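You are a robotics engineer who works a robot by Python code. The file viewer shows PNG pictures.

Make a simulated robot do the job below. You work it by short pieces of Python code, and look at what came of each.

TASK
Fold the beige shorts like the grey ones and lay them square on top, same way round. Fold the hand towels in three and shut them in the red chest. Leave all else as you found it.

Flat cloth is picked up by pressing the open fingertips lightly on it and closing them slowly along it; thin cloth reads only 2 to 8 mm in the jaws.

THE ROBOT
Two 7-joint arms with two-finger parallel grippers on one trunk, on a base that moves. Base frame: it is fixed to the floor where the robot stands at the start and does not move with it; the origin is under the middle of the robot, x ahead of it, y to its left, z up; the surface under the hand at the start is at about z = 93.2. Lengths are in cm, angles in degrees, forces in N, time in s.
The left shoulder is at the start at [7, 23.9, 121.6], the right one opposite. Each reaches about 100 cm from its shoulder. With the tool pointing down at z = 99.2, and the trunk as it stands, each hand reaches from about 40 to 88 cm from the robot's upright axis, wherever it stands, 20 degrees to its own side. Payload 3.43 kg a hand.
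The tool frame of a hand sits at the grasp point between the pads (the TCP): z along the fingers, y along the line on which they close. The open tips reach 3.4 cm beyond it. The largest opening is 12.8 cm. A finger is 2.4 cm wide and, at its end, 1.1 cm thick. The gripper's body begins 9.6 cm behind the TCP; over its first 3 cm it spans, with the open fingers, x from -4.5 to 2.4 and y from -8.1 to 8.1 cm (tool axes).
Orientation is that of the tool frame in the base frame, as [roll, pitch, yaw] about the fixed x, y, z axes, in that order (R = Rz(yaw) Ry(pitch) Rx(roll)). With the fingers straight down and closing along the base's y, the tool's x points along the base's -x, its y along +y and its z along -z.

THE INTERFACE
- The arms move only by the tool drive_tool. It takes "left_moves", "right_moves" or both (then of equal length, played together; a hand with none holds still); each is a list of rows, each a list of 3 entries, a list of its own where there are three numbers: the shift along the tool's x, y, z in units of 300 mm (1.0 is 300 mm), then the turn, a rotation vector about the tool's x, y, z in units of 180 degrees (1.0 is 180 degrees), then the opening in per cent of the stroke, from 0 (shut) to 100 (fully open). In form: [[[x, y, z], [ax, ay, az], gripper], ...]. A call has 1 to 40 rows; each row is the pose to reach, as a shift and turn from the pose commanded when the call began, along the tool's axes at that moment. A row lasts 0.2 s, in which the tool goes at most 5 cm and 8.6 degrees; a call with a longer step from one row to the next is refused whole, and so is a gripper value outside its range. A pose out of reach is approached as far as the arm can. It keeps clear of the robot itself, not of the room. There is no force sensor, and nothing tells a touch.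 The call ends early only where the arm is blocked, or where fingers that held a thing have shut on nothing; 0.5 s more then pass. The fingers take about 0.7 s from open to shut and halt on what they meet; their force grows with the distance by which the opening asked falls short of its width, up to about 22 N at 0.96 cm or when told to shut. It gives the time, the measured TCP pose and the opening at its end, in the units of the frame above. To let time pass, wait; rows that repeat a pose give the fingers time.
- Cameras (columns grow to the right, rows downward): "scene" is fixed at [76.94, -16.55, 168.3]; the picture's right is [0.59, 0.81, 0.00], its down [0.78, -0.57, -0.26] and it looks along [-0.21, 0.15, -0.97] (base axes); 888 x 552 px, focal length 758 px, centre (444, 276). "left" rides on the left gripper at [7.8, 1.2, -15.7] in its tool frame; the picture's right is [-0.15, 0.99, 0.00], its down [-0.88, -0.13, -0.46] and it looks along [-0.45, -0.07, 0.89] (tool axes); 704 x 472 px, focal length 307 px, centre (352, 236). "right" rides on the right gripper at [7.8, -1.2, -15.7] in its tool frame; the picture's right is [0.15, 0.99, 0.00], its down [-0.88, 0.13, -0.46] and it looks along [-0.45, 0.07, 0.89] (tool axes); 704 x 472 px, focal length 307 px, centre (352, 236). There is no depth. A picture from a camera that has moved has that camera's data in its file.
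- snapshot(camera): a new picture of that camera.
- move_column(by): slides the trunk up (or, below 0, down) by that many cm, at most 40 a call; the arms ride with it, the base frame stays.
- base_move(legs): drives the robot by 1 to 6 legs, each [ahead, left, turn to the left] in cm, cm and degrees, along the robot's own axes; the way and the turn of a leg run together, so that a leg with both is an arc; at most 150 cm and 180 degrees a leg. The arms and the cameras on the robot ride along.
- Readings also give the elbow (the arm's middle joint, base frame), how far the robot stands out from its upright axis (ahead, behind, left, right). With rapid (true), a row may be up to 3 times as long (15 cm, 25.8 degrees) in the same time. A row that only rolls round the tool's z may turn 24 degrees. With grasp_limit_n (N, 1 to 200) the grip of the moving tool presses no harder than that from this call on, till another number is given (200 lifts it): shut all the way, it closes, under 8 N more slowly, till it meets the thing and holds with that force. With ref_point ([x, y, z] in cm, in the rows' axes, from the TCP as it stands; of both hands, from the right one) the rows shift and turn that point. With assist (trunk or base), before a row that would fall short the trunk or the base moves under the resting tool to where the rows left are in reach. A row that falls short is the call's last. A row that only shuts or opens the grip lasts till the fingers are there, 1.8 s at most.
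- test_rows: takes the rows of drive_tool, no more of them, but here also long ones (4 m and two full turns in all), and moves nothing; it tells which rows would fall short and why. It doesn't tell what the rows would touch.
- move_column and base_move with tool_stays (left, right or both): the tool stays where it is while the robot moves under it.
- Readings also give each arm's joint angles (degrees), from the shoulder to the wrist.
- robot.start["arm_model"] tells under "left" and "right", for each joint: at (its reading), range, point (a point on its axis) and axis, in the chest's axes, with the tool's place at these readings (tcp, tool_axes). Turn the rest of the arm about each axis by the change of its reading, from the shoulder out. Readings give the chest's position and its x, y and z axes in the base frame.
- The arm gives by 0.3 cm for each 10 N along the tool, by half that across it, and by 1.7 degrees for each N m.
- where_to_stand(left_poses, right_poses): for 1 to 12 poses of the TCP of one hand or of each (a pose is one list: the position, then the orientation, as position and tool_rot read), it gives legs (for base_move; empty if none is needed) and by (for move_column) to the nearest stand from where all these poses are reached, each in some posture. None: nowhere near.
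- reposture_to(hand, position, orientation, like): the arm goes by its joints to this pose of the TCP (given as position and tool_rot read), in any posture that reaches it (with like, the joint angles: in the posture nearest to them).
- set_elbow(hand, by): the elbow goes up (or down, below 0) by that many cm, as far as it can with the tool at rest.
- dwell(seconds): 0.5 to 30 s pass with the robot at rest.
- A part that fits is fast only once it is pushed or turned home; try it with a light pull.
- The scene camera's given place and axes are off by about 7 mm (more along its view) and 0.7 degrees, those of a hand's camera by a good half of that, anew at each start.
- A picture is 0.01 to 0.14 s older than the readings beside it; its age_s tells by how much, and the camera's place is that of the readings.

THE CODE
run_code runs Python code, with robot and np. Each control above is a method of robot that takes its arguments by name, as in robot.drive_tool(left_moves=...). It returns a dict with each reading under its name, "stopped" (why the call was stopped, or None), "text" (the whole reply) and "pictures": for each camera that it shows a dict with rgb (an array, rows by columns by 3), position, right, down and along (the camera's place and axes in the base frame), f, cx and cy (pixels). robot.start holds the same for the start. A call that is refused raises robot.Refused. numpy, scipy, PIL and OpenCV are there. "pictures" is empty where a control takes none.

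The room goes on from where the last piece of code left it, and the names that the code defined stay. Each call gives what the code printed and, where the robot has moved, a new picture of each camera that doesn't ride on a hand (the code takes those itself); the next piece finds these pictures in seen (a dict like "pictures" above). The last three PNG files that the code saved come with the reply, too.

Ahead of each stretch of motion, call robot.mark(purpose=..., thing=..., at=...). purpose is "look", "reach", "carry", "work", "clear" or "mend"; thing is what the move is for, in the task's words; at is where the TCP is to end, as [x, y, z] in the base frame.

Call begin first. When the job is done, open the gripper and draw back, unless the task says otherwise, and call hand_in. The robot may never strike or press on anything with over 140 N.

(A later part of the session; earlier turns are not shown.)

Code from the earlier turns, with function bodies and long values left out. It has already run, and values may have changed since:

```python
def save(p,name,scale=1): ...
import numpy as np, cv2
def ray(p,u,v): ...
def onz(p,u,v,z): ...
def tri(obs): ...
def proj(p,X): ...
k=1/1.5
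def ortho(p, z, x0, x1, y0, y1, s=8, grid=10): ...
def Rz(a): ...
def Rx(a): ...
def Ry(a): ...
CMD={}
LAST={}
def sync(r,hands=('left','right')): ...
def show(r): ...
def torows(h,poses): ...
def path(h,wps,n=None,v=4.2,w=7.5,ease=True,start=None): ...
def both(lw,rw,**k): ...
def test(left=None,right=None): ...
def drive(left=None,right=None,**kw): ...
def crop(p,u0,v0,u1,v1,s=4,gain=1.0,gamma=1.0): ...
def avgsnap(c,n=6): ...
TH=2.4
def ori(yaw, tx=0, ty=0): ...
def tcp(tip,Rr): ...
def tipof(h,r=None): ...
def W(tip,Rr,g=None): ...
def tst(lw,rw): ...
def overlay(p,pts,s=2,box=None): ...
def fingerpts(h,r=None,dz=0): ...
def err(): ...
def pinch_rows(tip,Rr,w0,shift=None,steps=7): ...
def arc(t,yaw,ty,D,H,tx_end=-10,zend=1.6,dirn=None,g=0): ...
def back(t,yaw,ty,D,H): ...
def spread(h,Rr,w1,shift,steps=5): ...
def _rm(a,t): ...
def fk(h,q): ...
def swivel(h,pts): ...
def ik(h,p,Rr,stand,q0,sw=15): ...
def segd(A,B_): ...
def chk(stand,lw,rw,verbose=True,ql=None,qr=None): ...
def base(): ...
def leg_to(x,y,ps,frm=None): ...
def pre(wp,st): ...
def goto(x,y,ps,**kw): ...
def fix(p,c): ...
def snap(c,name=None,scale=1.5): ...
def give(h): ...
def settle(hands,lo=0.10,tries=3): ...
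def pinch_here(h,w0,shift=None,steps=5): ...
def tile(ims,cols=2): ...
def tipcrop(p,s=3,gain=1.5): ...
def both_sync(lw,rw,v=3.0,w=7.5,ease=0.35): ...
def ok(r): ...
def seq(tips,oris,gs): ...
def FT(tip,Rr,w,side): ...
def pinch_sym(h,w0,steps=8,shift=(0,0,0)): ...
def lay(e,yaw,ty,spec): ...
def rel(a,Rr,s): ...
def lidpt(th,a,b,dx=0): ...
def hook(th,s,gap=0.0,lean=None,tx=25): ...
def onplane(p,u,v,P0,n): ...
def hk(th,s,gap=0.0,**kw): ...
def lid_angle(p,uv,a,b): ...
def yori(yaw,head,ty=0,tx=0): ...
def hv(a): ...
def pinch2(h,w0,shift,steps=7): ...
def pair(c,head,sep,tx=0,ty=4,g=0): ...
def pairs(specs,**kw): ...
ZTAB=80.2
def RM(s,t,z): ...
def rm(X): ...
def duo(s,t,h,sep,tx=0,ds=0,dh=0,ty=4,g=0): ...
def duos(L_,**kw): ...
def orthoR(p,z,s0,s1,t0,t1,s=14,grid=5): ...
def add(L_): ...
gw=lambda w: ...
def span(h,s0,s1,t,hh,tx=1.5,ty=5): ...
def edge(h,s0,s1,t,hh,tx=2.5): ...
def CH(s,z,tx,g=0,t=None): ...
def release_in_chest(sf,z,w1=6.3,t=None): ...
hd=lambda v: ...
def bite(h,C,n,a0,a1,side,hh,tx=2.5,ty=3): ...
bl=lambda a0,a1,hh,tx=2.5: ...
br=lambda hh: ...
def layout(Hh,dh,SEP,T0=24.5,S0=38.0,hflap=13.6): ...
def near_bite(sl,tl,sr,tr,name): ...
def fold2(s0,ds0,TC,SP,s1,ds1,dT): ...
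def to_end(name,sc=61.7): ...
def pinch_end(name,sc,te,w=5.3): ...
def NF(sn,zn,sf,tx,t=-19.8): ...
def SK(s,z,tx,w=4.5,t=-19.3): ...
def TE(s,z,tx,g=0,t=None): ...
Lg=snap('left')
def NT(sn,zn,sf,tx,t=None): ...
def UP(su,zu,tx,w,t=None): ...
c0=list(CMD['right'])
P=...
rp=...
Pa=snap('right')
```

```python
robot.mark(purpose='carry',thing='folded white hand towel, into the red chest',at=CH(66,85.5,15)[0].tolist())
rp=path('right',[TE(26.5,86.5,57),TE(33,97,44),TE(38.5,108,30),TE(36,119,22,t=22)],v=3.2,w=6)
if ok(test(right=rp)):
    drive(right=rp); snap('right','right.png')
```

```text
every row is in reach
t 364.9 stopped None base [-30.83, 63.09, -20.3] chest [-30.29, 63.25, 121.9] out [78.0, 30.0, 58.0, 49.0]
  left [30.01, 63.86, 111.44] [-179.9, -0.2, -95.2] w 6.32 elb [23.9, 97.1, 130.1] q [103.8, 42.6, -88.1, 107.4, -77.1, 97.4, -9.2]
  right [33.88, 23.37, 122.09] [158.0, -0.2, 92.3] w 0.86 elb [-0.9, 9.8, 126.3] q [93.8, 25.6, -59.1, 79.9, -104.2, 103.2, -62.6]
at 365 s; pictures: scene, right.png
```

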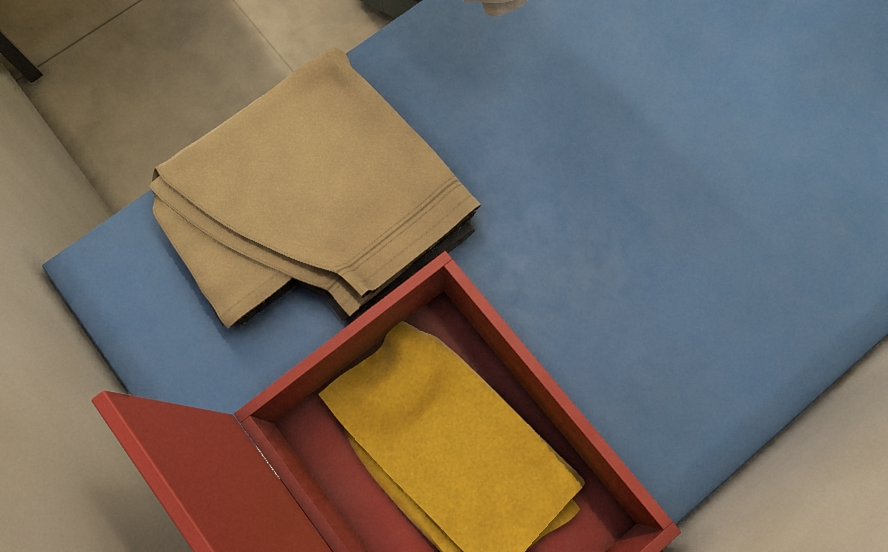

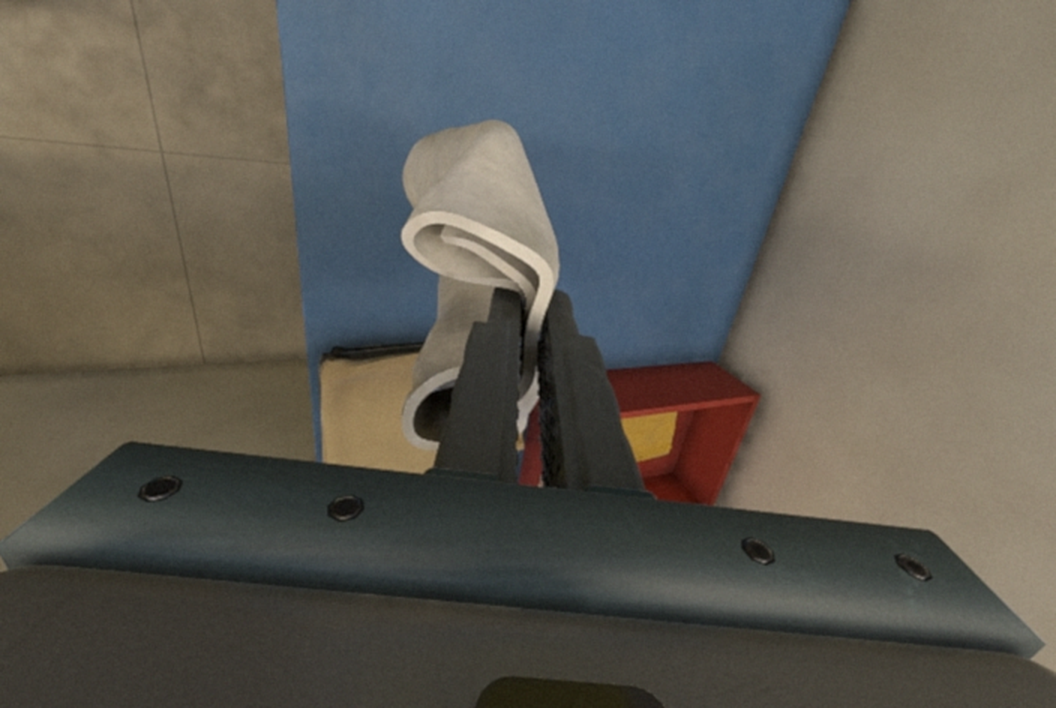

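```python
TCH=-17.0
STC=(-1.5,29,-9)
wps=[CH(80,119,30,t=-14),CH(88,112,35),CH(88.6,106.5,35),CH(86,103.5,33),CH(76,94,24),CH(67,86.5,15),CH(66,85.5,15),CH(68,97,8)]
chk((*STC,121.2),None,wps)
goto(*STC)
rp=path('right',[CH(80,118.5,30,t=-14),CH(86.5,114.5,35),CH(88.3,110,35)],v=2.6)
if ok(test(right=rp)):
    drive(right=rp); snap('right','right.png'); snap('scene','scene.png')
```

```text
R e0.0 q[ 112   28 -102   56  -81   71  -74] elb[ 35. -19. 136.] 
R e0.0 q[ 103   19 -106   33  -74   60  -89] elb[ 40. -13. 130.] 
R e0.0 q[ 100   19 -106   34  -75   56  -88] elb[ 40. -13. 127.] 
R e0.0 q[  99   25 -107   45  -80   54  -81] elb[ 38. -17. 127.] 
R e0.0 q[  97   36 -109   69  -88   56  -67] elb[ 34. -24. 125.] 
R e0.0 q[  93   42 -109   80  -92   60  -61] elb[ 31. -27. 122.] 
R e0.0 q[  92   43 -109   82  -94   60  -60] elb[ 30. -28. 121.] 
R e0.0 q[ 101   37 -108   71  -80   75  -69] elb[ 33. -24. 127.] 
t 370.9 stopped None base [-2.97, 29.6, -9.2] chest [-2.47, 29.18, 121.9] out [78.0, 30.0, 58.0, 49.0]
  left [56.62, 41.23, 111.39] [180.0, -0.2, -84.3] w 6.32 elb [44.3, 72.7, 130.1] q [103.8, 42.6, -88.1, 107.4, -77.1, 97.4, -9.2]
  right [68.12, 2.26, 122.02] [158.1, -0.1, 103.5] w 0.86 elb [36.5, -17.6, 126.3] q [93.8, 25.5, -59.1, 79.9, -104.2, 103.2, -62.8]
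every row is in reach
t 374.2 stopped None base [-2.97, 29.6, -9.2] chest [-2.49, 29.2, 121.68] out [99.0, 30.0, 58.0, 40.0]
  left [56.55, 41.27, 111.43] [-179.9, -0.2, -84.3] w 6.32 elb [44.2, 72.7, 130.0] q [104.0, 42.6, -88.0, 107.4, -76.9, 97.5, -9.1]
  right [87.11, -13.41, 112.91] [145.1, 0.1, 92.6] w 0.86 elb [40.1, -10.3, 125.7] q [93.6, 14.9, -64.7, 25.3, -110.5, 69.0, -93.8]
at 375 s; pictures: scene, right.png, scene.png
```

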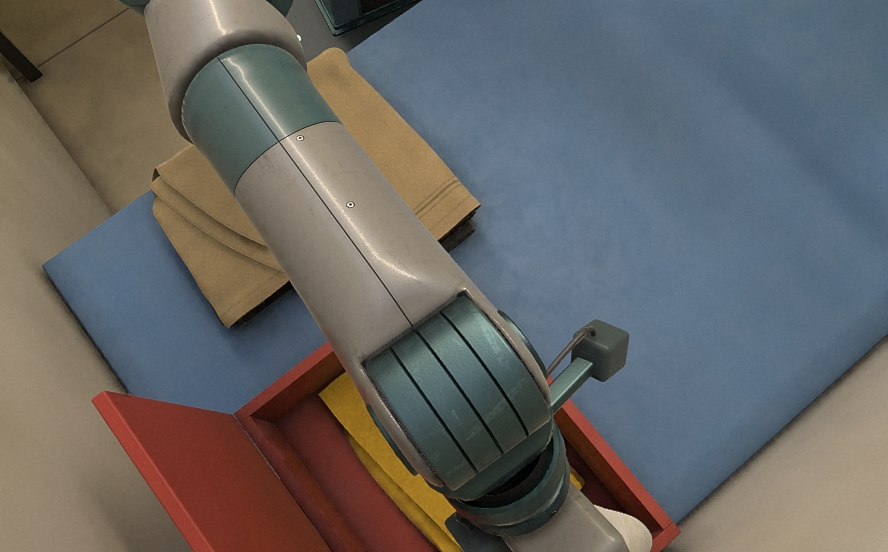

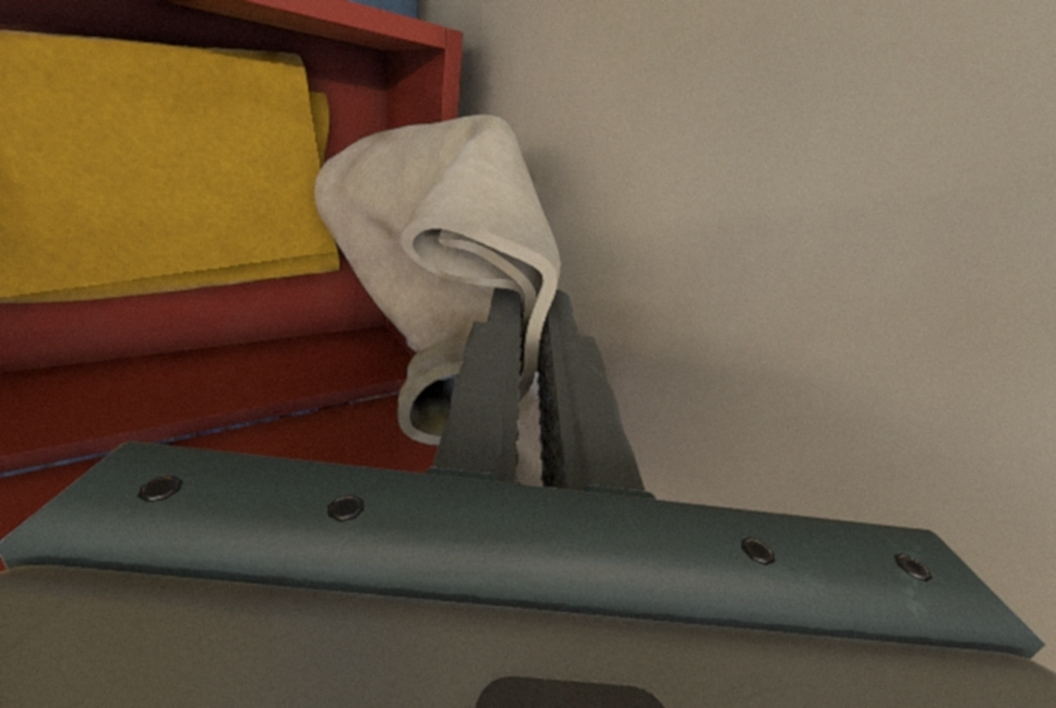

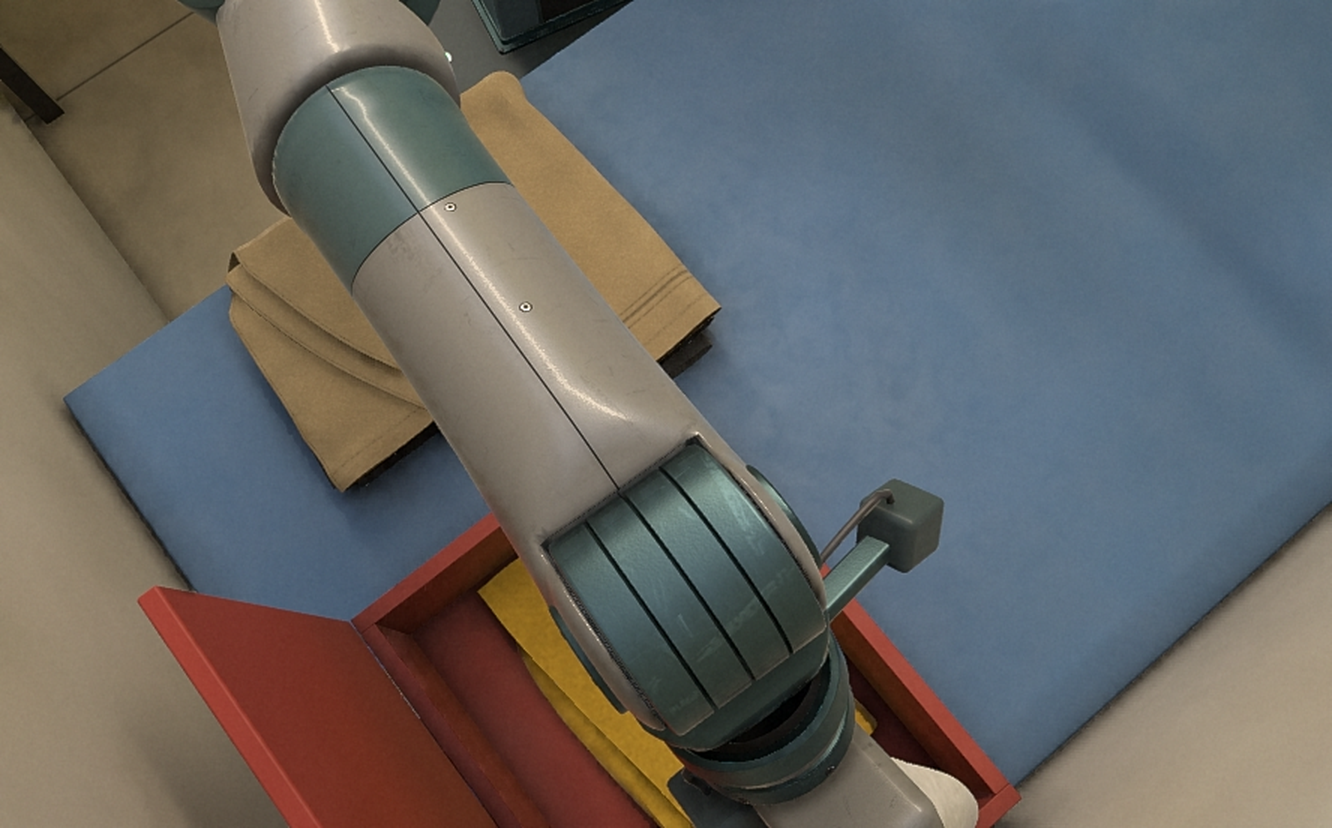

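```python
rp=path('right',[CH(88.0,107.2,35),CH(87.6,105.6,35),CH(85.2,103.1,33),CH(76,94.2,24),CH(69,87.6,16),CH(67,85.9,14)],v=2.2)
if ok(test(right=rp)):
    drive(right=rp); P=snap('right','right.png'); S=snap('scene')
    tile([orthoR(p,84.5,55,97,-35,0,s=18) for p in (S,P)]).save('a.png')
```

```text
every row is in reach
t 379.1 stopped None base [-2.97, 29.6, -9.2] chest [-2.56, 29.15, 121.9] out [80.0, 30.0, 58.0, 57.0]
  left [56.55, 41.22, 111.44] [-179.9, -0.2, -84.2] w 6.32 elb [44.3, 72.7, 130.1] q [103.8, 42.6, -88.1, 107.3, -77.1, 97.4, -9.2]
  right [66.85, -14.23, 89.22] [165.9, 0.0, 92.4] w 0.86 elb [28.7, -25.6, 111.3] q [70.4, 39.7, -69.8, 76.8, -111.7, 80.3, -67.4]
at 379 s; pictures: scene, right.png, a.png
```

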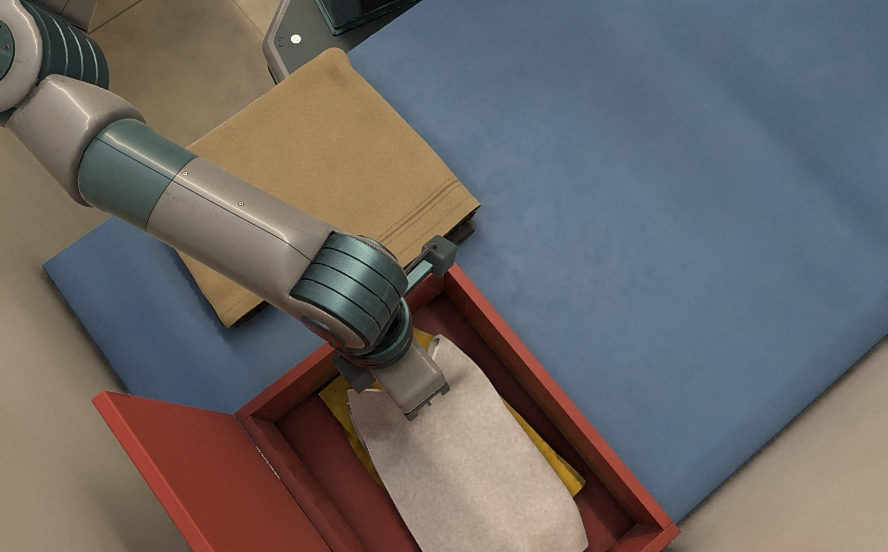

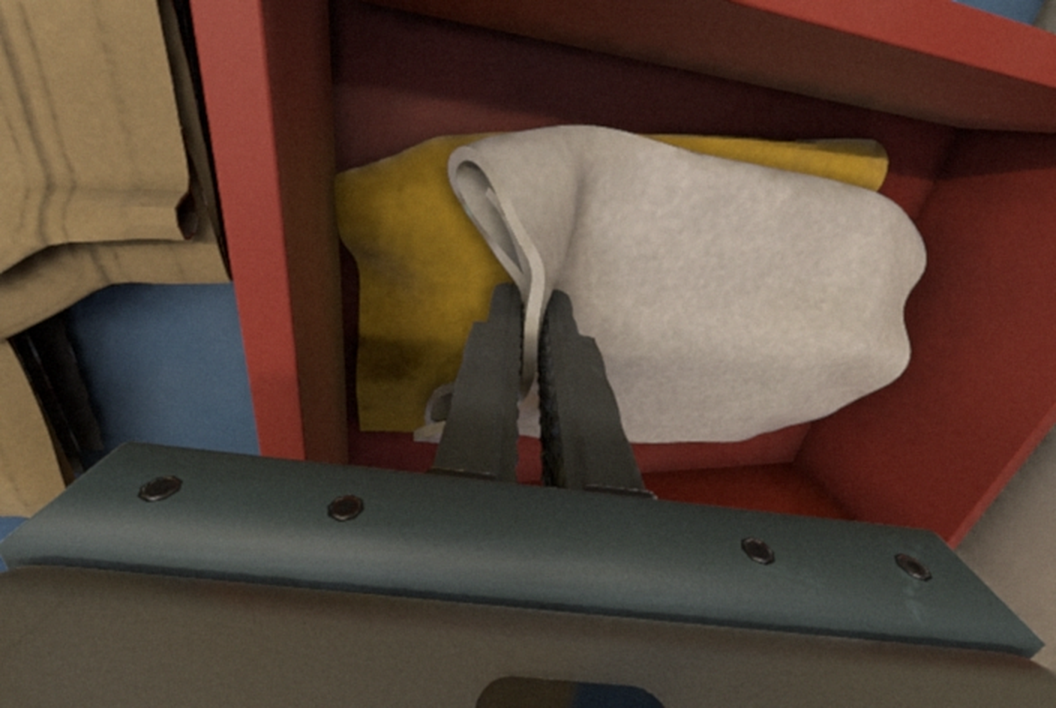

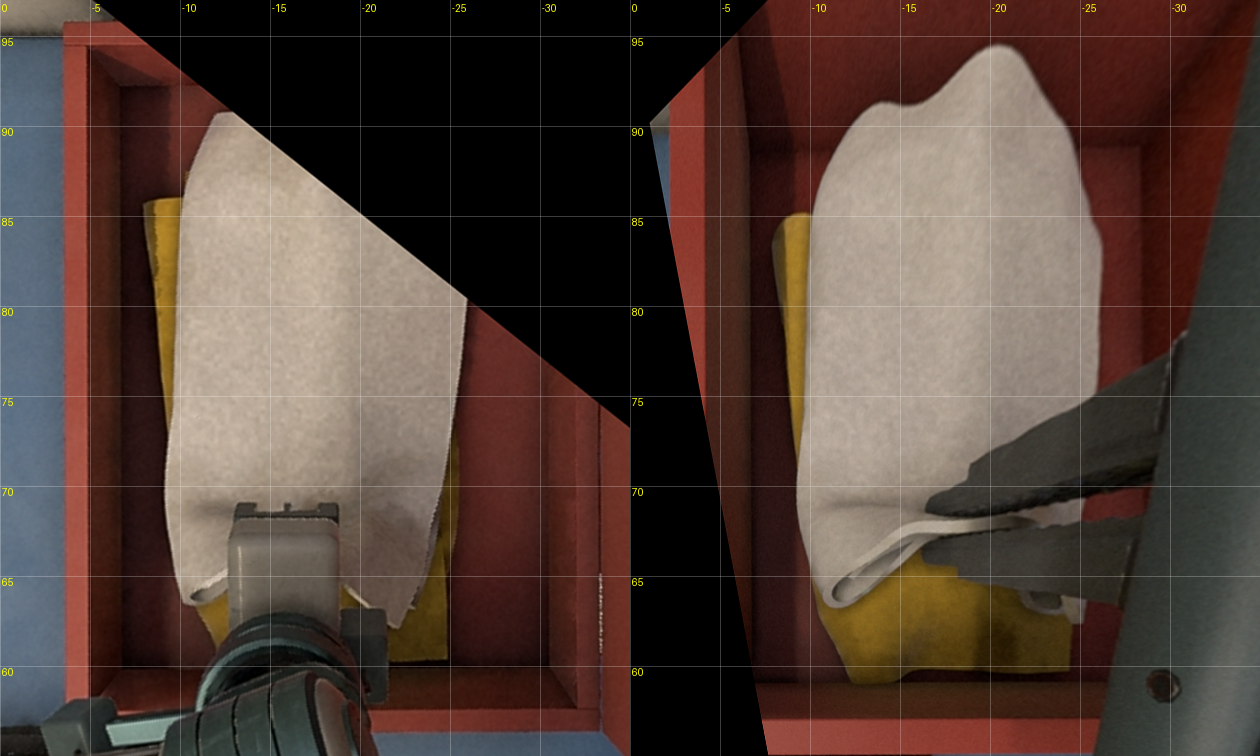

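```python
robot.mark(purpose='clear',thing='folded white hand towel, in the red chest',at=CH(68,97,8,t=-8)[0].tolist())
rp=[NF(66.0,85.8,67.2,12,TCH),NF(65.0,85.9,67.0,10,TCH),NF(63.9,86.1,66.8,7,TCH),NF(63.0,86.4,66.6,4,TCH),NF(62.6,86.9,66.6,2,TCH),NF(62.6,88.2,66.8,2,TCH),NF(63.0,91,67.4,3,TCH),NF(64,94.5,68.4,4,TCH),NF(65.5,97,70,6,TCH+2.5),NF(66.5,98,71,7,TCH+6.5)]
if ok(test(right=rp)):
    drive(right=rp); P=snap('right','right.png'); S=snap('scene')
    tile([orthoR(p,84.5,55,97,-35,0,s=18) for p in (S,P)]).save('a.png')
```

```text
every row is in reach
t 381.8 stopped None base [-2.97, 29.6, -9.2] chest [-2.52, 29.2, 121.9] out [82.0, 30.0, 58.0, 51.0]
  left [56.56, 41.26, 111.42] [-179.9, -0.2, -84.3] w 6.32 elb [44.3, 72.7, 130.1] q [103.8, 42.6, -88.1, 107.4, -77.1, 97.4, -9.2]
  right [68.73, -7.65, 101.69] [173.2, 0.1, 92.3] w 4.45 elb [34.8, -20.3, 118.4] q [83.1, 30.2, -70.0, 70.0, -104.7, 97.0, -64.8]
at 382 s; pictures: scene, right.png, a.png
```

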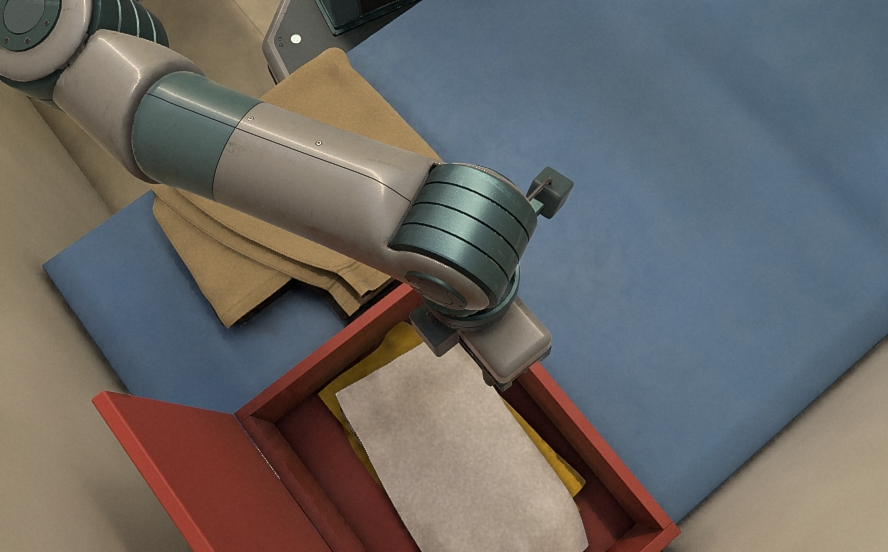

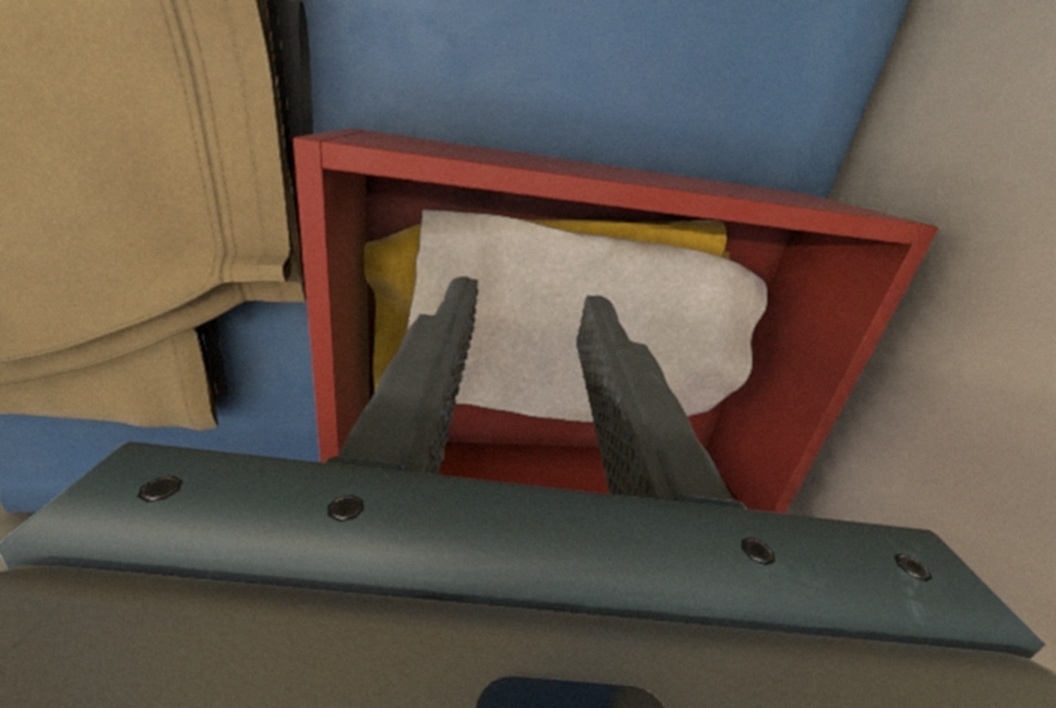

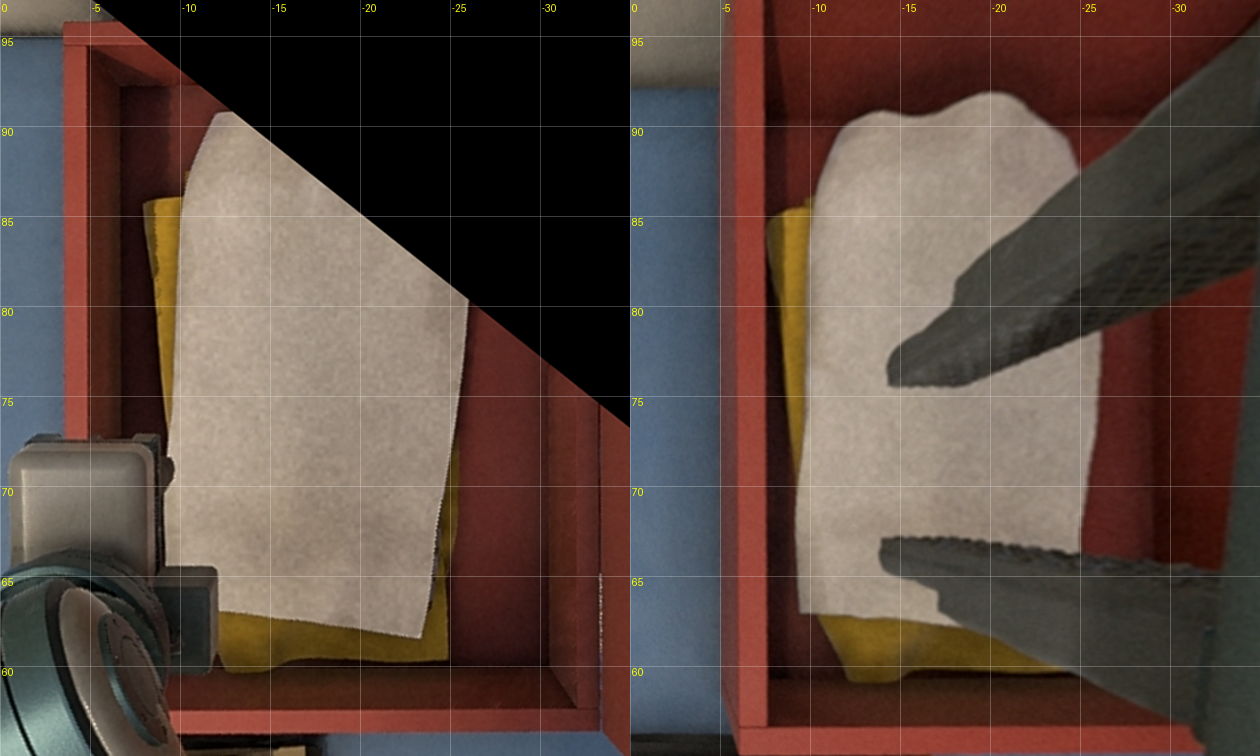

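```python
ortho(Lg,81.5,45,82,85,120,22,5).save('a.png')
for st in [(-4,48,8),(-3,54,5),(-2,50,15),(0,58,0)]:
    print(st); chk((*st,121.2),[W((58,84,104),ori(90,5,10)),W((53,95.5,80.5),ori(90,4,4)),W((60,99,81),ori(90,6,6)),W((68,110,81),ori(45,15,15)),W((55,75,115),ori(90,10,0))],None)
print(base(),LAST['left_elbow'],LAST['right_elbow'])
```

```text
(-4, 48, 8)
L e0.0 q[ 109   37 -106   93  -85   89  -43] elb[ 30. 101. 132.] 
L e0.0 q[  88   52 -110   93  -98   68  -52] elb[ 23. 108. 119.] 
L e0.0 q[  87   46 -107   77  -96   68  -62] elb[ 27. 105. 119.] 
L e0.0 q[  83   41 -105   56 -102   60 -121] elb[ 29. 103. 117.] 
L e0.0 q[ 122   36 -105   99  -72   85  -36] elb[ 27.  99. 140.] 
(-3, 54, 5)
L e0.0 q[ 110   37 -105   99  -84   90  -34] elb[ 34. 105. 133.] 
L e0.0 q[  89   53 -111  102 -101   69  -41] elb[ 27. 113. 120.] 
L e0.0 q[  88   49 -108   87  -99   69  -51] elb[ 29. 111. 119.] 
L e0.0 q[  85   47 -107   71 -108   62 -107] elb[ 30. 110. 118.] 
L e0.0 q[ 122   35 -103  103  -72   85  -26] elb[ 31. 103. 140.] 
(-2, 50, 15)
L e0.0 q[ 107   28 -103   91  -85   89  -42] elb[ 30. 101. 132.] 
L e0.0 q[  88   43 -109   93  -98   69  -50] elb[ 24. 109. 119.] 
L e0.0 q[  87   37 -108   77  -96   68  -60] elb[ 27. 106. 119.] 
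L e0.0 q[  84   33 -106   56 -103   60 -118] elb[ 29. 104. 117.] 
L e0.0 q[ 119   27 -100   97  -72   85  -34] elb[ 28. 100. 140.] 
(0, 58, 0)
L e0.0 q[ 112   42 -106  109  -83   91  -23] elb[ 38. 108. 133.] 
L e0.0 q[  89   60 -113  113 -105   70  -30] elb[ 31. 117. 120.] 
L e0.0 q[  89   57 -110  101 -104   70  -40] elb[ 33. 116. 120.] 
L e0.0 q[  86   57 -109   86 -113   65  -95] elb[ 33. 116. 119.] 
L e0.0 q[ 124   38 -103  112  -71   85  -16] elb[ 36. 106. 141.] 
[-2.97 29.6  -9.2 ] [44.3, 72.7, 130.1] [34.8, -20.3, 118.4]
at 382 s; pictures: a.png
```

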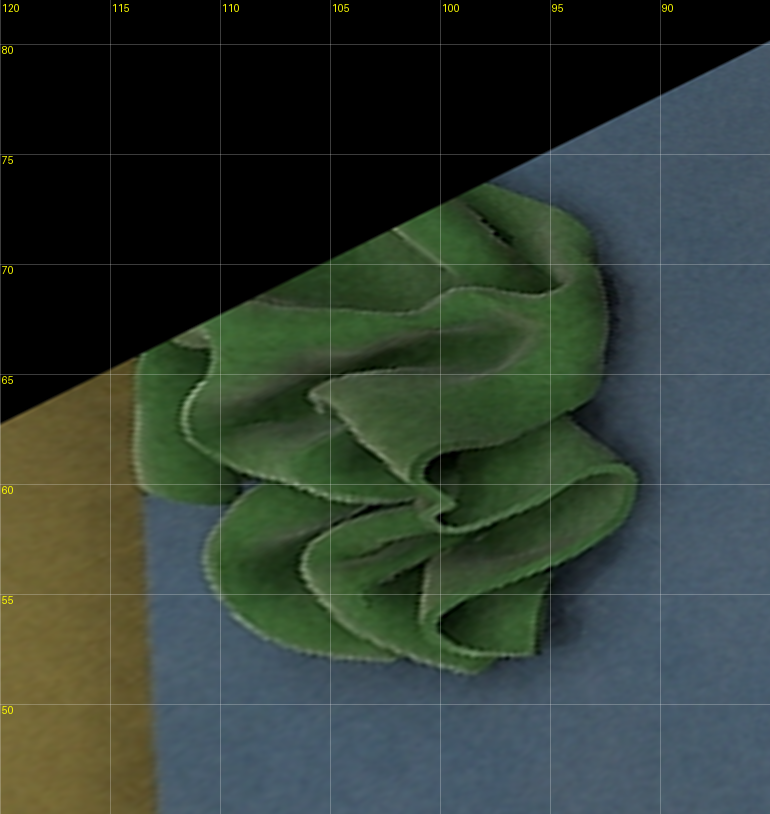

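```python
robot.mark(purpose='reach',thing='green hand towel, a corner',at=[53,95.5,84])
goto(-4,45,8)
G0=snap('left')
lp=path('left',[W((60,95,101),ori(90,5,16),100)],v=3.5)
if ok(test(left=lp)):
    drive(left=lp); G1=snap('left','left.png')
    tile([ortho(p,81.5,45,82,85,120,22,5) for p in (G0,G1)]).save('a.png')
```

```text
t 384.0 stopped None base [-4.11, 44.86, 8.0] chest [-3.5, 44.58, 121.9] out [82.0, 30.0, 58.0, 52.0]
  left [49.51, 73.33, 111.43] [-179.9, -0.2, -67.3] w 6.32 elb [28.6, 99.9, 130.1] q [103.8, 42.6, -88.1, 107.4, -77.1, 97.4, -9.2]
  right [75.34, 30.1, 101.66] [172.9, 0.1, 109.4] w 4.45 elb [46.6, 8.0, 118.4] q [83.0, 30.4, -70.0, 70.5, -104.8, 96.8, -64.7]
every row is in reach
t 386.2 stopped None base [-4.11, 44.85, 8.1] chest [-3.51, 44.68, 121.85] out [82.0, 30.0, 61.0, 51.0]
  left [59.68, 94.18, 104.27] [-175.0, 15.7, -87.7] w 12.79 elb [26.8, 102.2, 126.7] q [99.4, 46.9, -96.9, 86.0, -99.7, 94.6, -58.0]
  right [75.32, 30.19, 101.69] [172.9, 0.1, 109.4] w 4.45 elb [46.6, 8.0, 118.3] q [83.0, 30.4, -70.0, 70.6, -104.8, 96.8, -64.6]
at 386 s; pictures: scene, left.png, a.png
```

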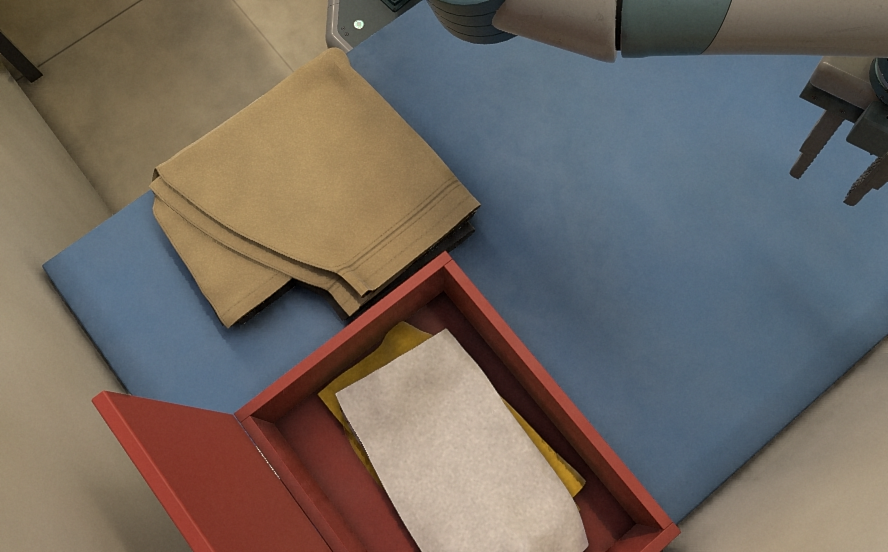

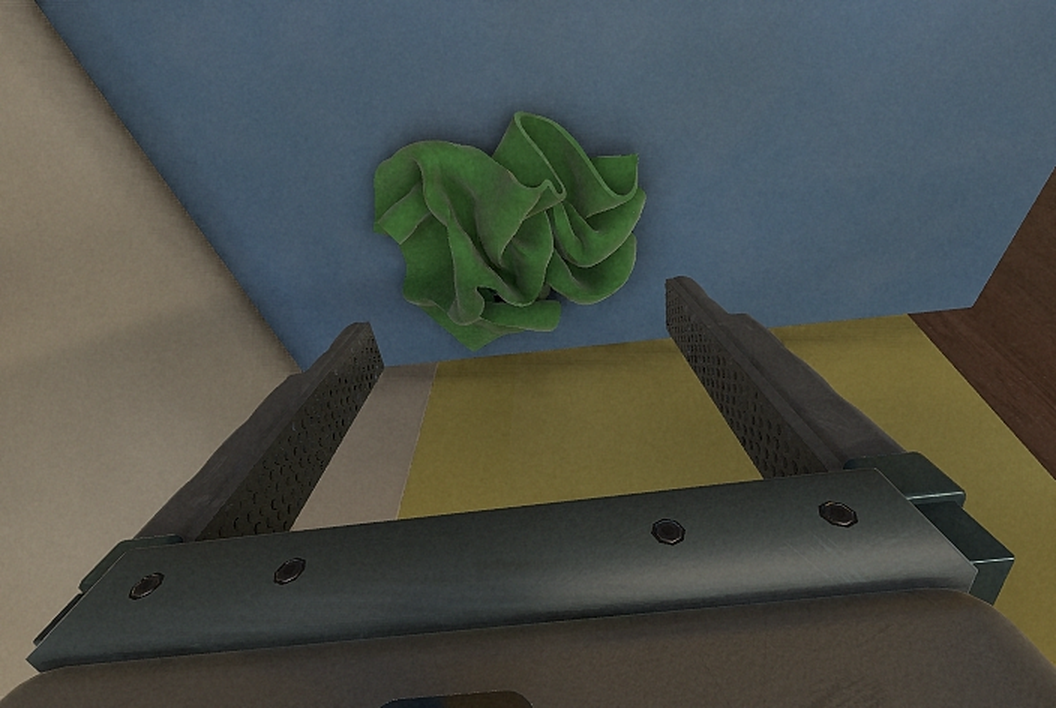

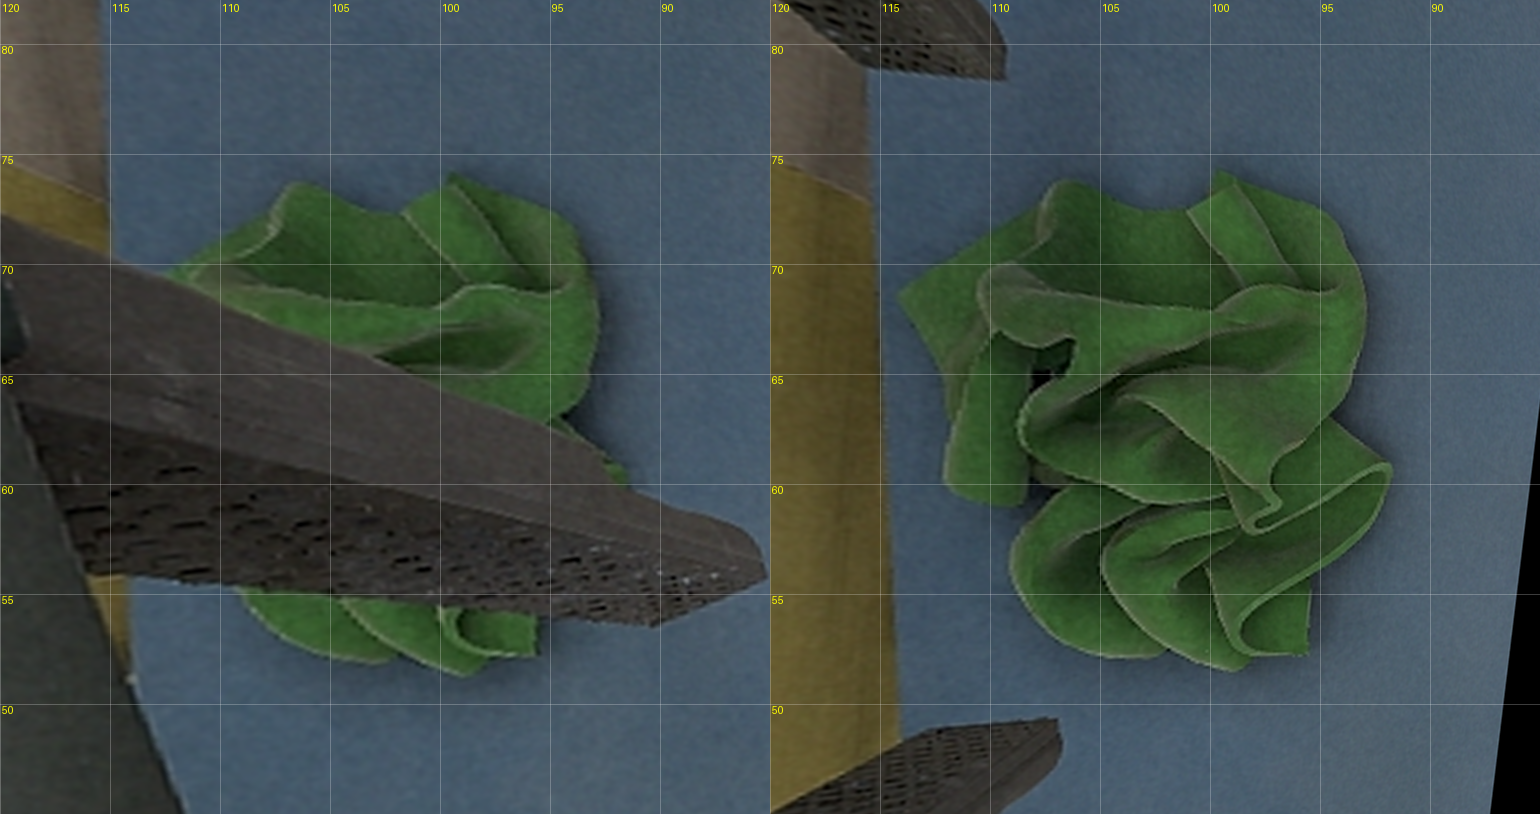

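```python
ims=[snap('left') for i in range(6)]
G1a=dict(G1); G1a['rgb']=np.mean([p['rgb'].astype(float) for p in ims+[G1]],0).astype(np.uint8)
crop(G1a,235,60,445,245,8,2.0).save('a.png')
```

```text
at 386 s; pictures: a.png
```

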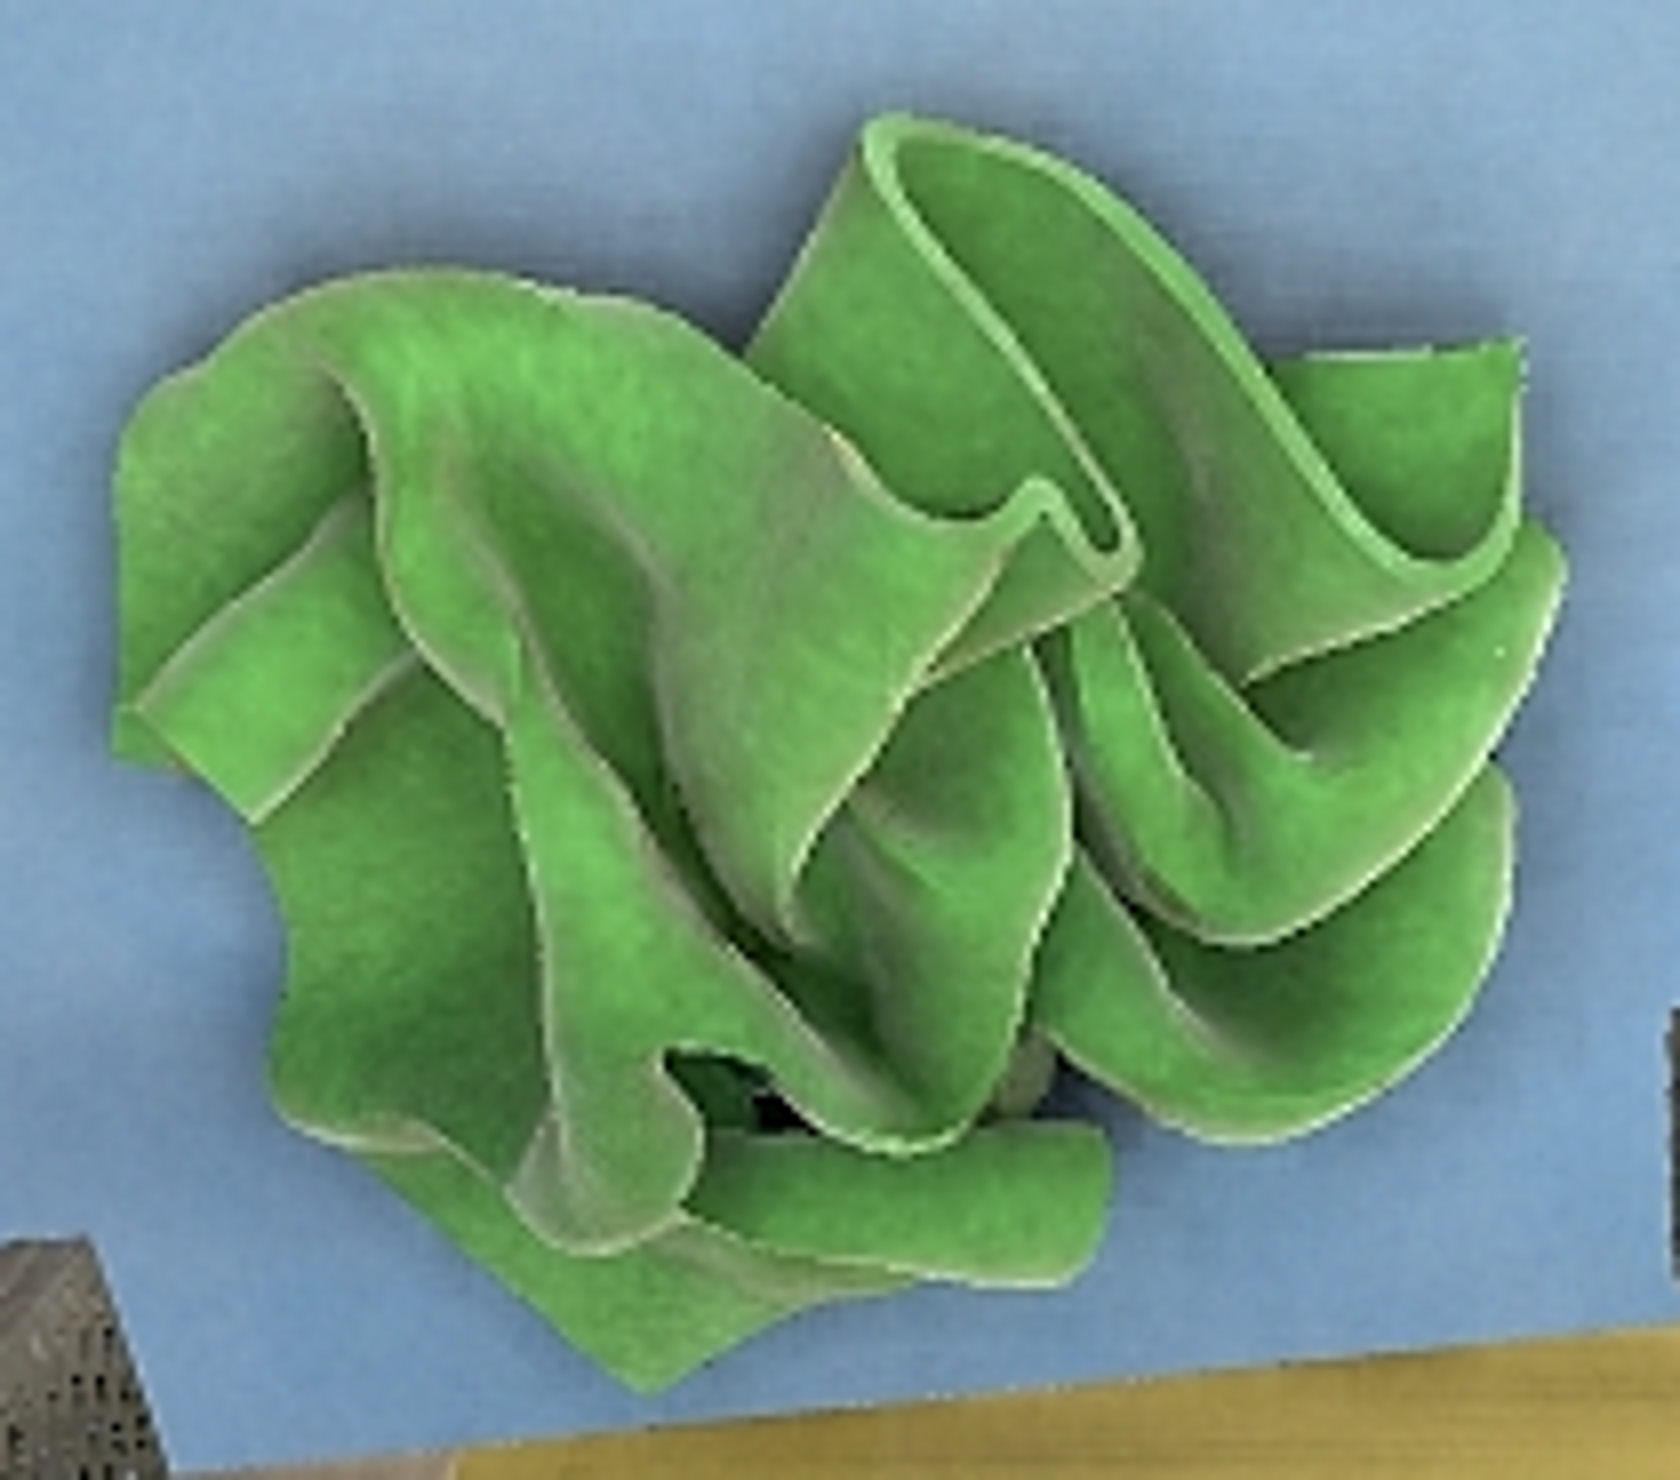

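```python
b=base()
def LB(x,y,h,n,w,ty,tx=1): return W((x,y,ZTAB+h),yori(90,n-TH,ty,tx),gw(w))
for ty in (-6,-10,-14):
    wps=[LB(69,95,12,90,8,ty),LB(72.6,96.3,5,135,4,ty),LB(72.6,96.3,0.2,135,4,ty),LB(72,80,1.5,100,0,ty),LB(60,58,1.5,50,0,ty/2)]
    print(ty); chk((b[0],b[1],b[2],121.5),wps,None); test(left=path('left',wps[:3]))
```

```text
-6
L e0.0 q[  93   35 -104   52  -82   77    9] elb[ 33.  96. 123.] 
L e0.0 q[  84   19 -104   19  -81   76   37] elb[ 38.  86. 117.] 
L e0.4 q[  80   15 -104   10  -80   73   33] elb[ 39.  83. 114.] 
L e0.0 q[  85   21 -106   50  -86   69   32] elb[ 38.  88. 118.] 
L e0.0 q[  88   16 -109   83  -91   68   20] elb[ 39.  84. 120.] 
every row is in reach
-10
L e0.0 q[  94   38 -106   59  -83   71   12] elb[ 31.  98. 124.] 
L e0.0 q[  86   25 -105   35  -86   72   49] elb[ 37.  90. 118.] 
L e0.0 q[  82   22 -104   29  -87   69   46] elb[ 37.  88. 115.] 
L e0.0 q[  86   24 -106   58  -91   65   38] elb[ 37.  89. 118.] 
L e0.0 q[  88   17 -109   85  -92   67   21] elb[ 39.  85. 120.] 
every row is in reach
-14
L e0.0 q[  95   41 -106   65  -86   67   16] elb[ 29. 100. 124.] 
L e0.0 q[  87   28 -106   44  -92   69   56] elb[ 35.  92. 119.] 
L e0.0 q[  82   26 -105   40  -93   66   55] elb[ 36.  91. 116.] 
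L e0.0 q[  86   26 -107   64  -96   62   43] elb[ 36.  91. 118.] 
L e0.0 q[  88   18 -109   87  -94   65   22] elb[ 39.  86. 120.] 
every row is in reach
at 386 s; pictures: scene
```

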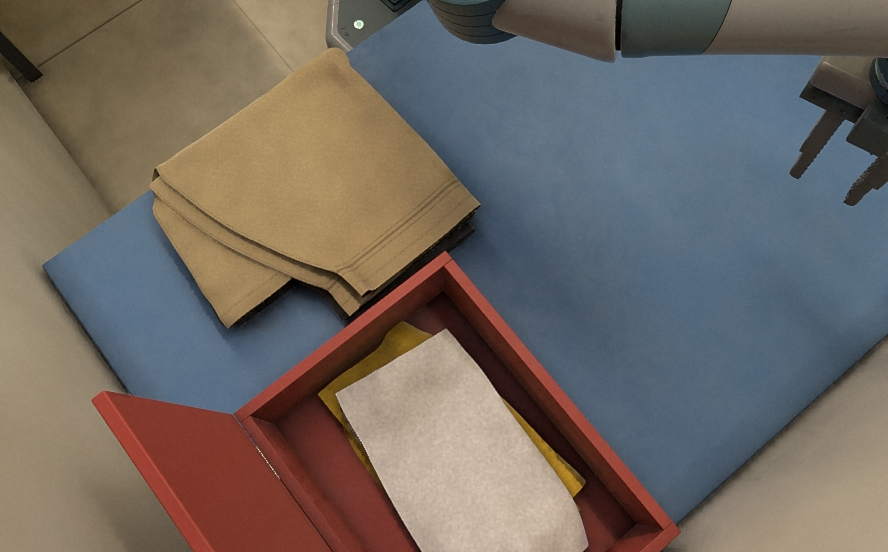

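```python
robot.mark(purpose='reach',thing='green hand towel, by its far right corner',at=LB(72.6,96.3,0.2,135,4,-10)[0].tolist())
lp=path('left',[LB(69,95.5,14,85,8,-8),LB(72.8,96.5,7.5,135,4.2,-10)],v=3.5)
if ok(test(left=lp)):
    drive(left=lp); G2=snap('left','left.png')
    tile([ortho(p,81,62,80,88,118,30,5) for p in (G1a,G2)],1).save('a.png')
    crop(G2,200,60,620,330,4,1.8).save('b.png')
```

```text
every row is in reach
t 391.0 stopped None base [-4.11, 44.85, 8.1] chest [-3.44, 44.64, 121.85] out [90.0, 30.0, 49.0, 52.0]
  left [72.45, 96.11, 91.01] [-178.9, -10.1, 44.8] w 4.21 elb [35.6, 92.4, 118.0] q [84.2, 29.5, -89.8, 42.1, -100.1, 78.7, 51.1]
  right [75.33, 30.16, 101.67] [172.9, 0.1, 109.4] w 4.45 elb [46.6, 7.9, 118.3] q [83.0, 30.5, -69.9, 70.7, -104.8, 96.9, -64.5]
at 391 s; pictures: scene, left.png, a.png, b.png
```

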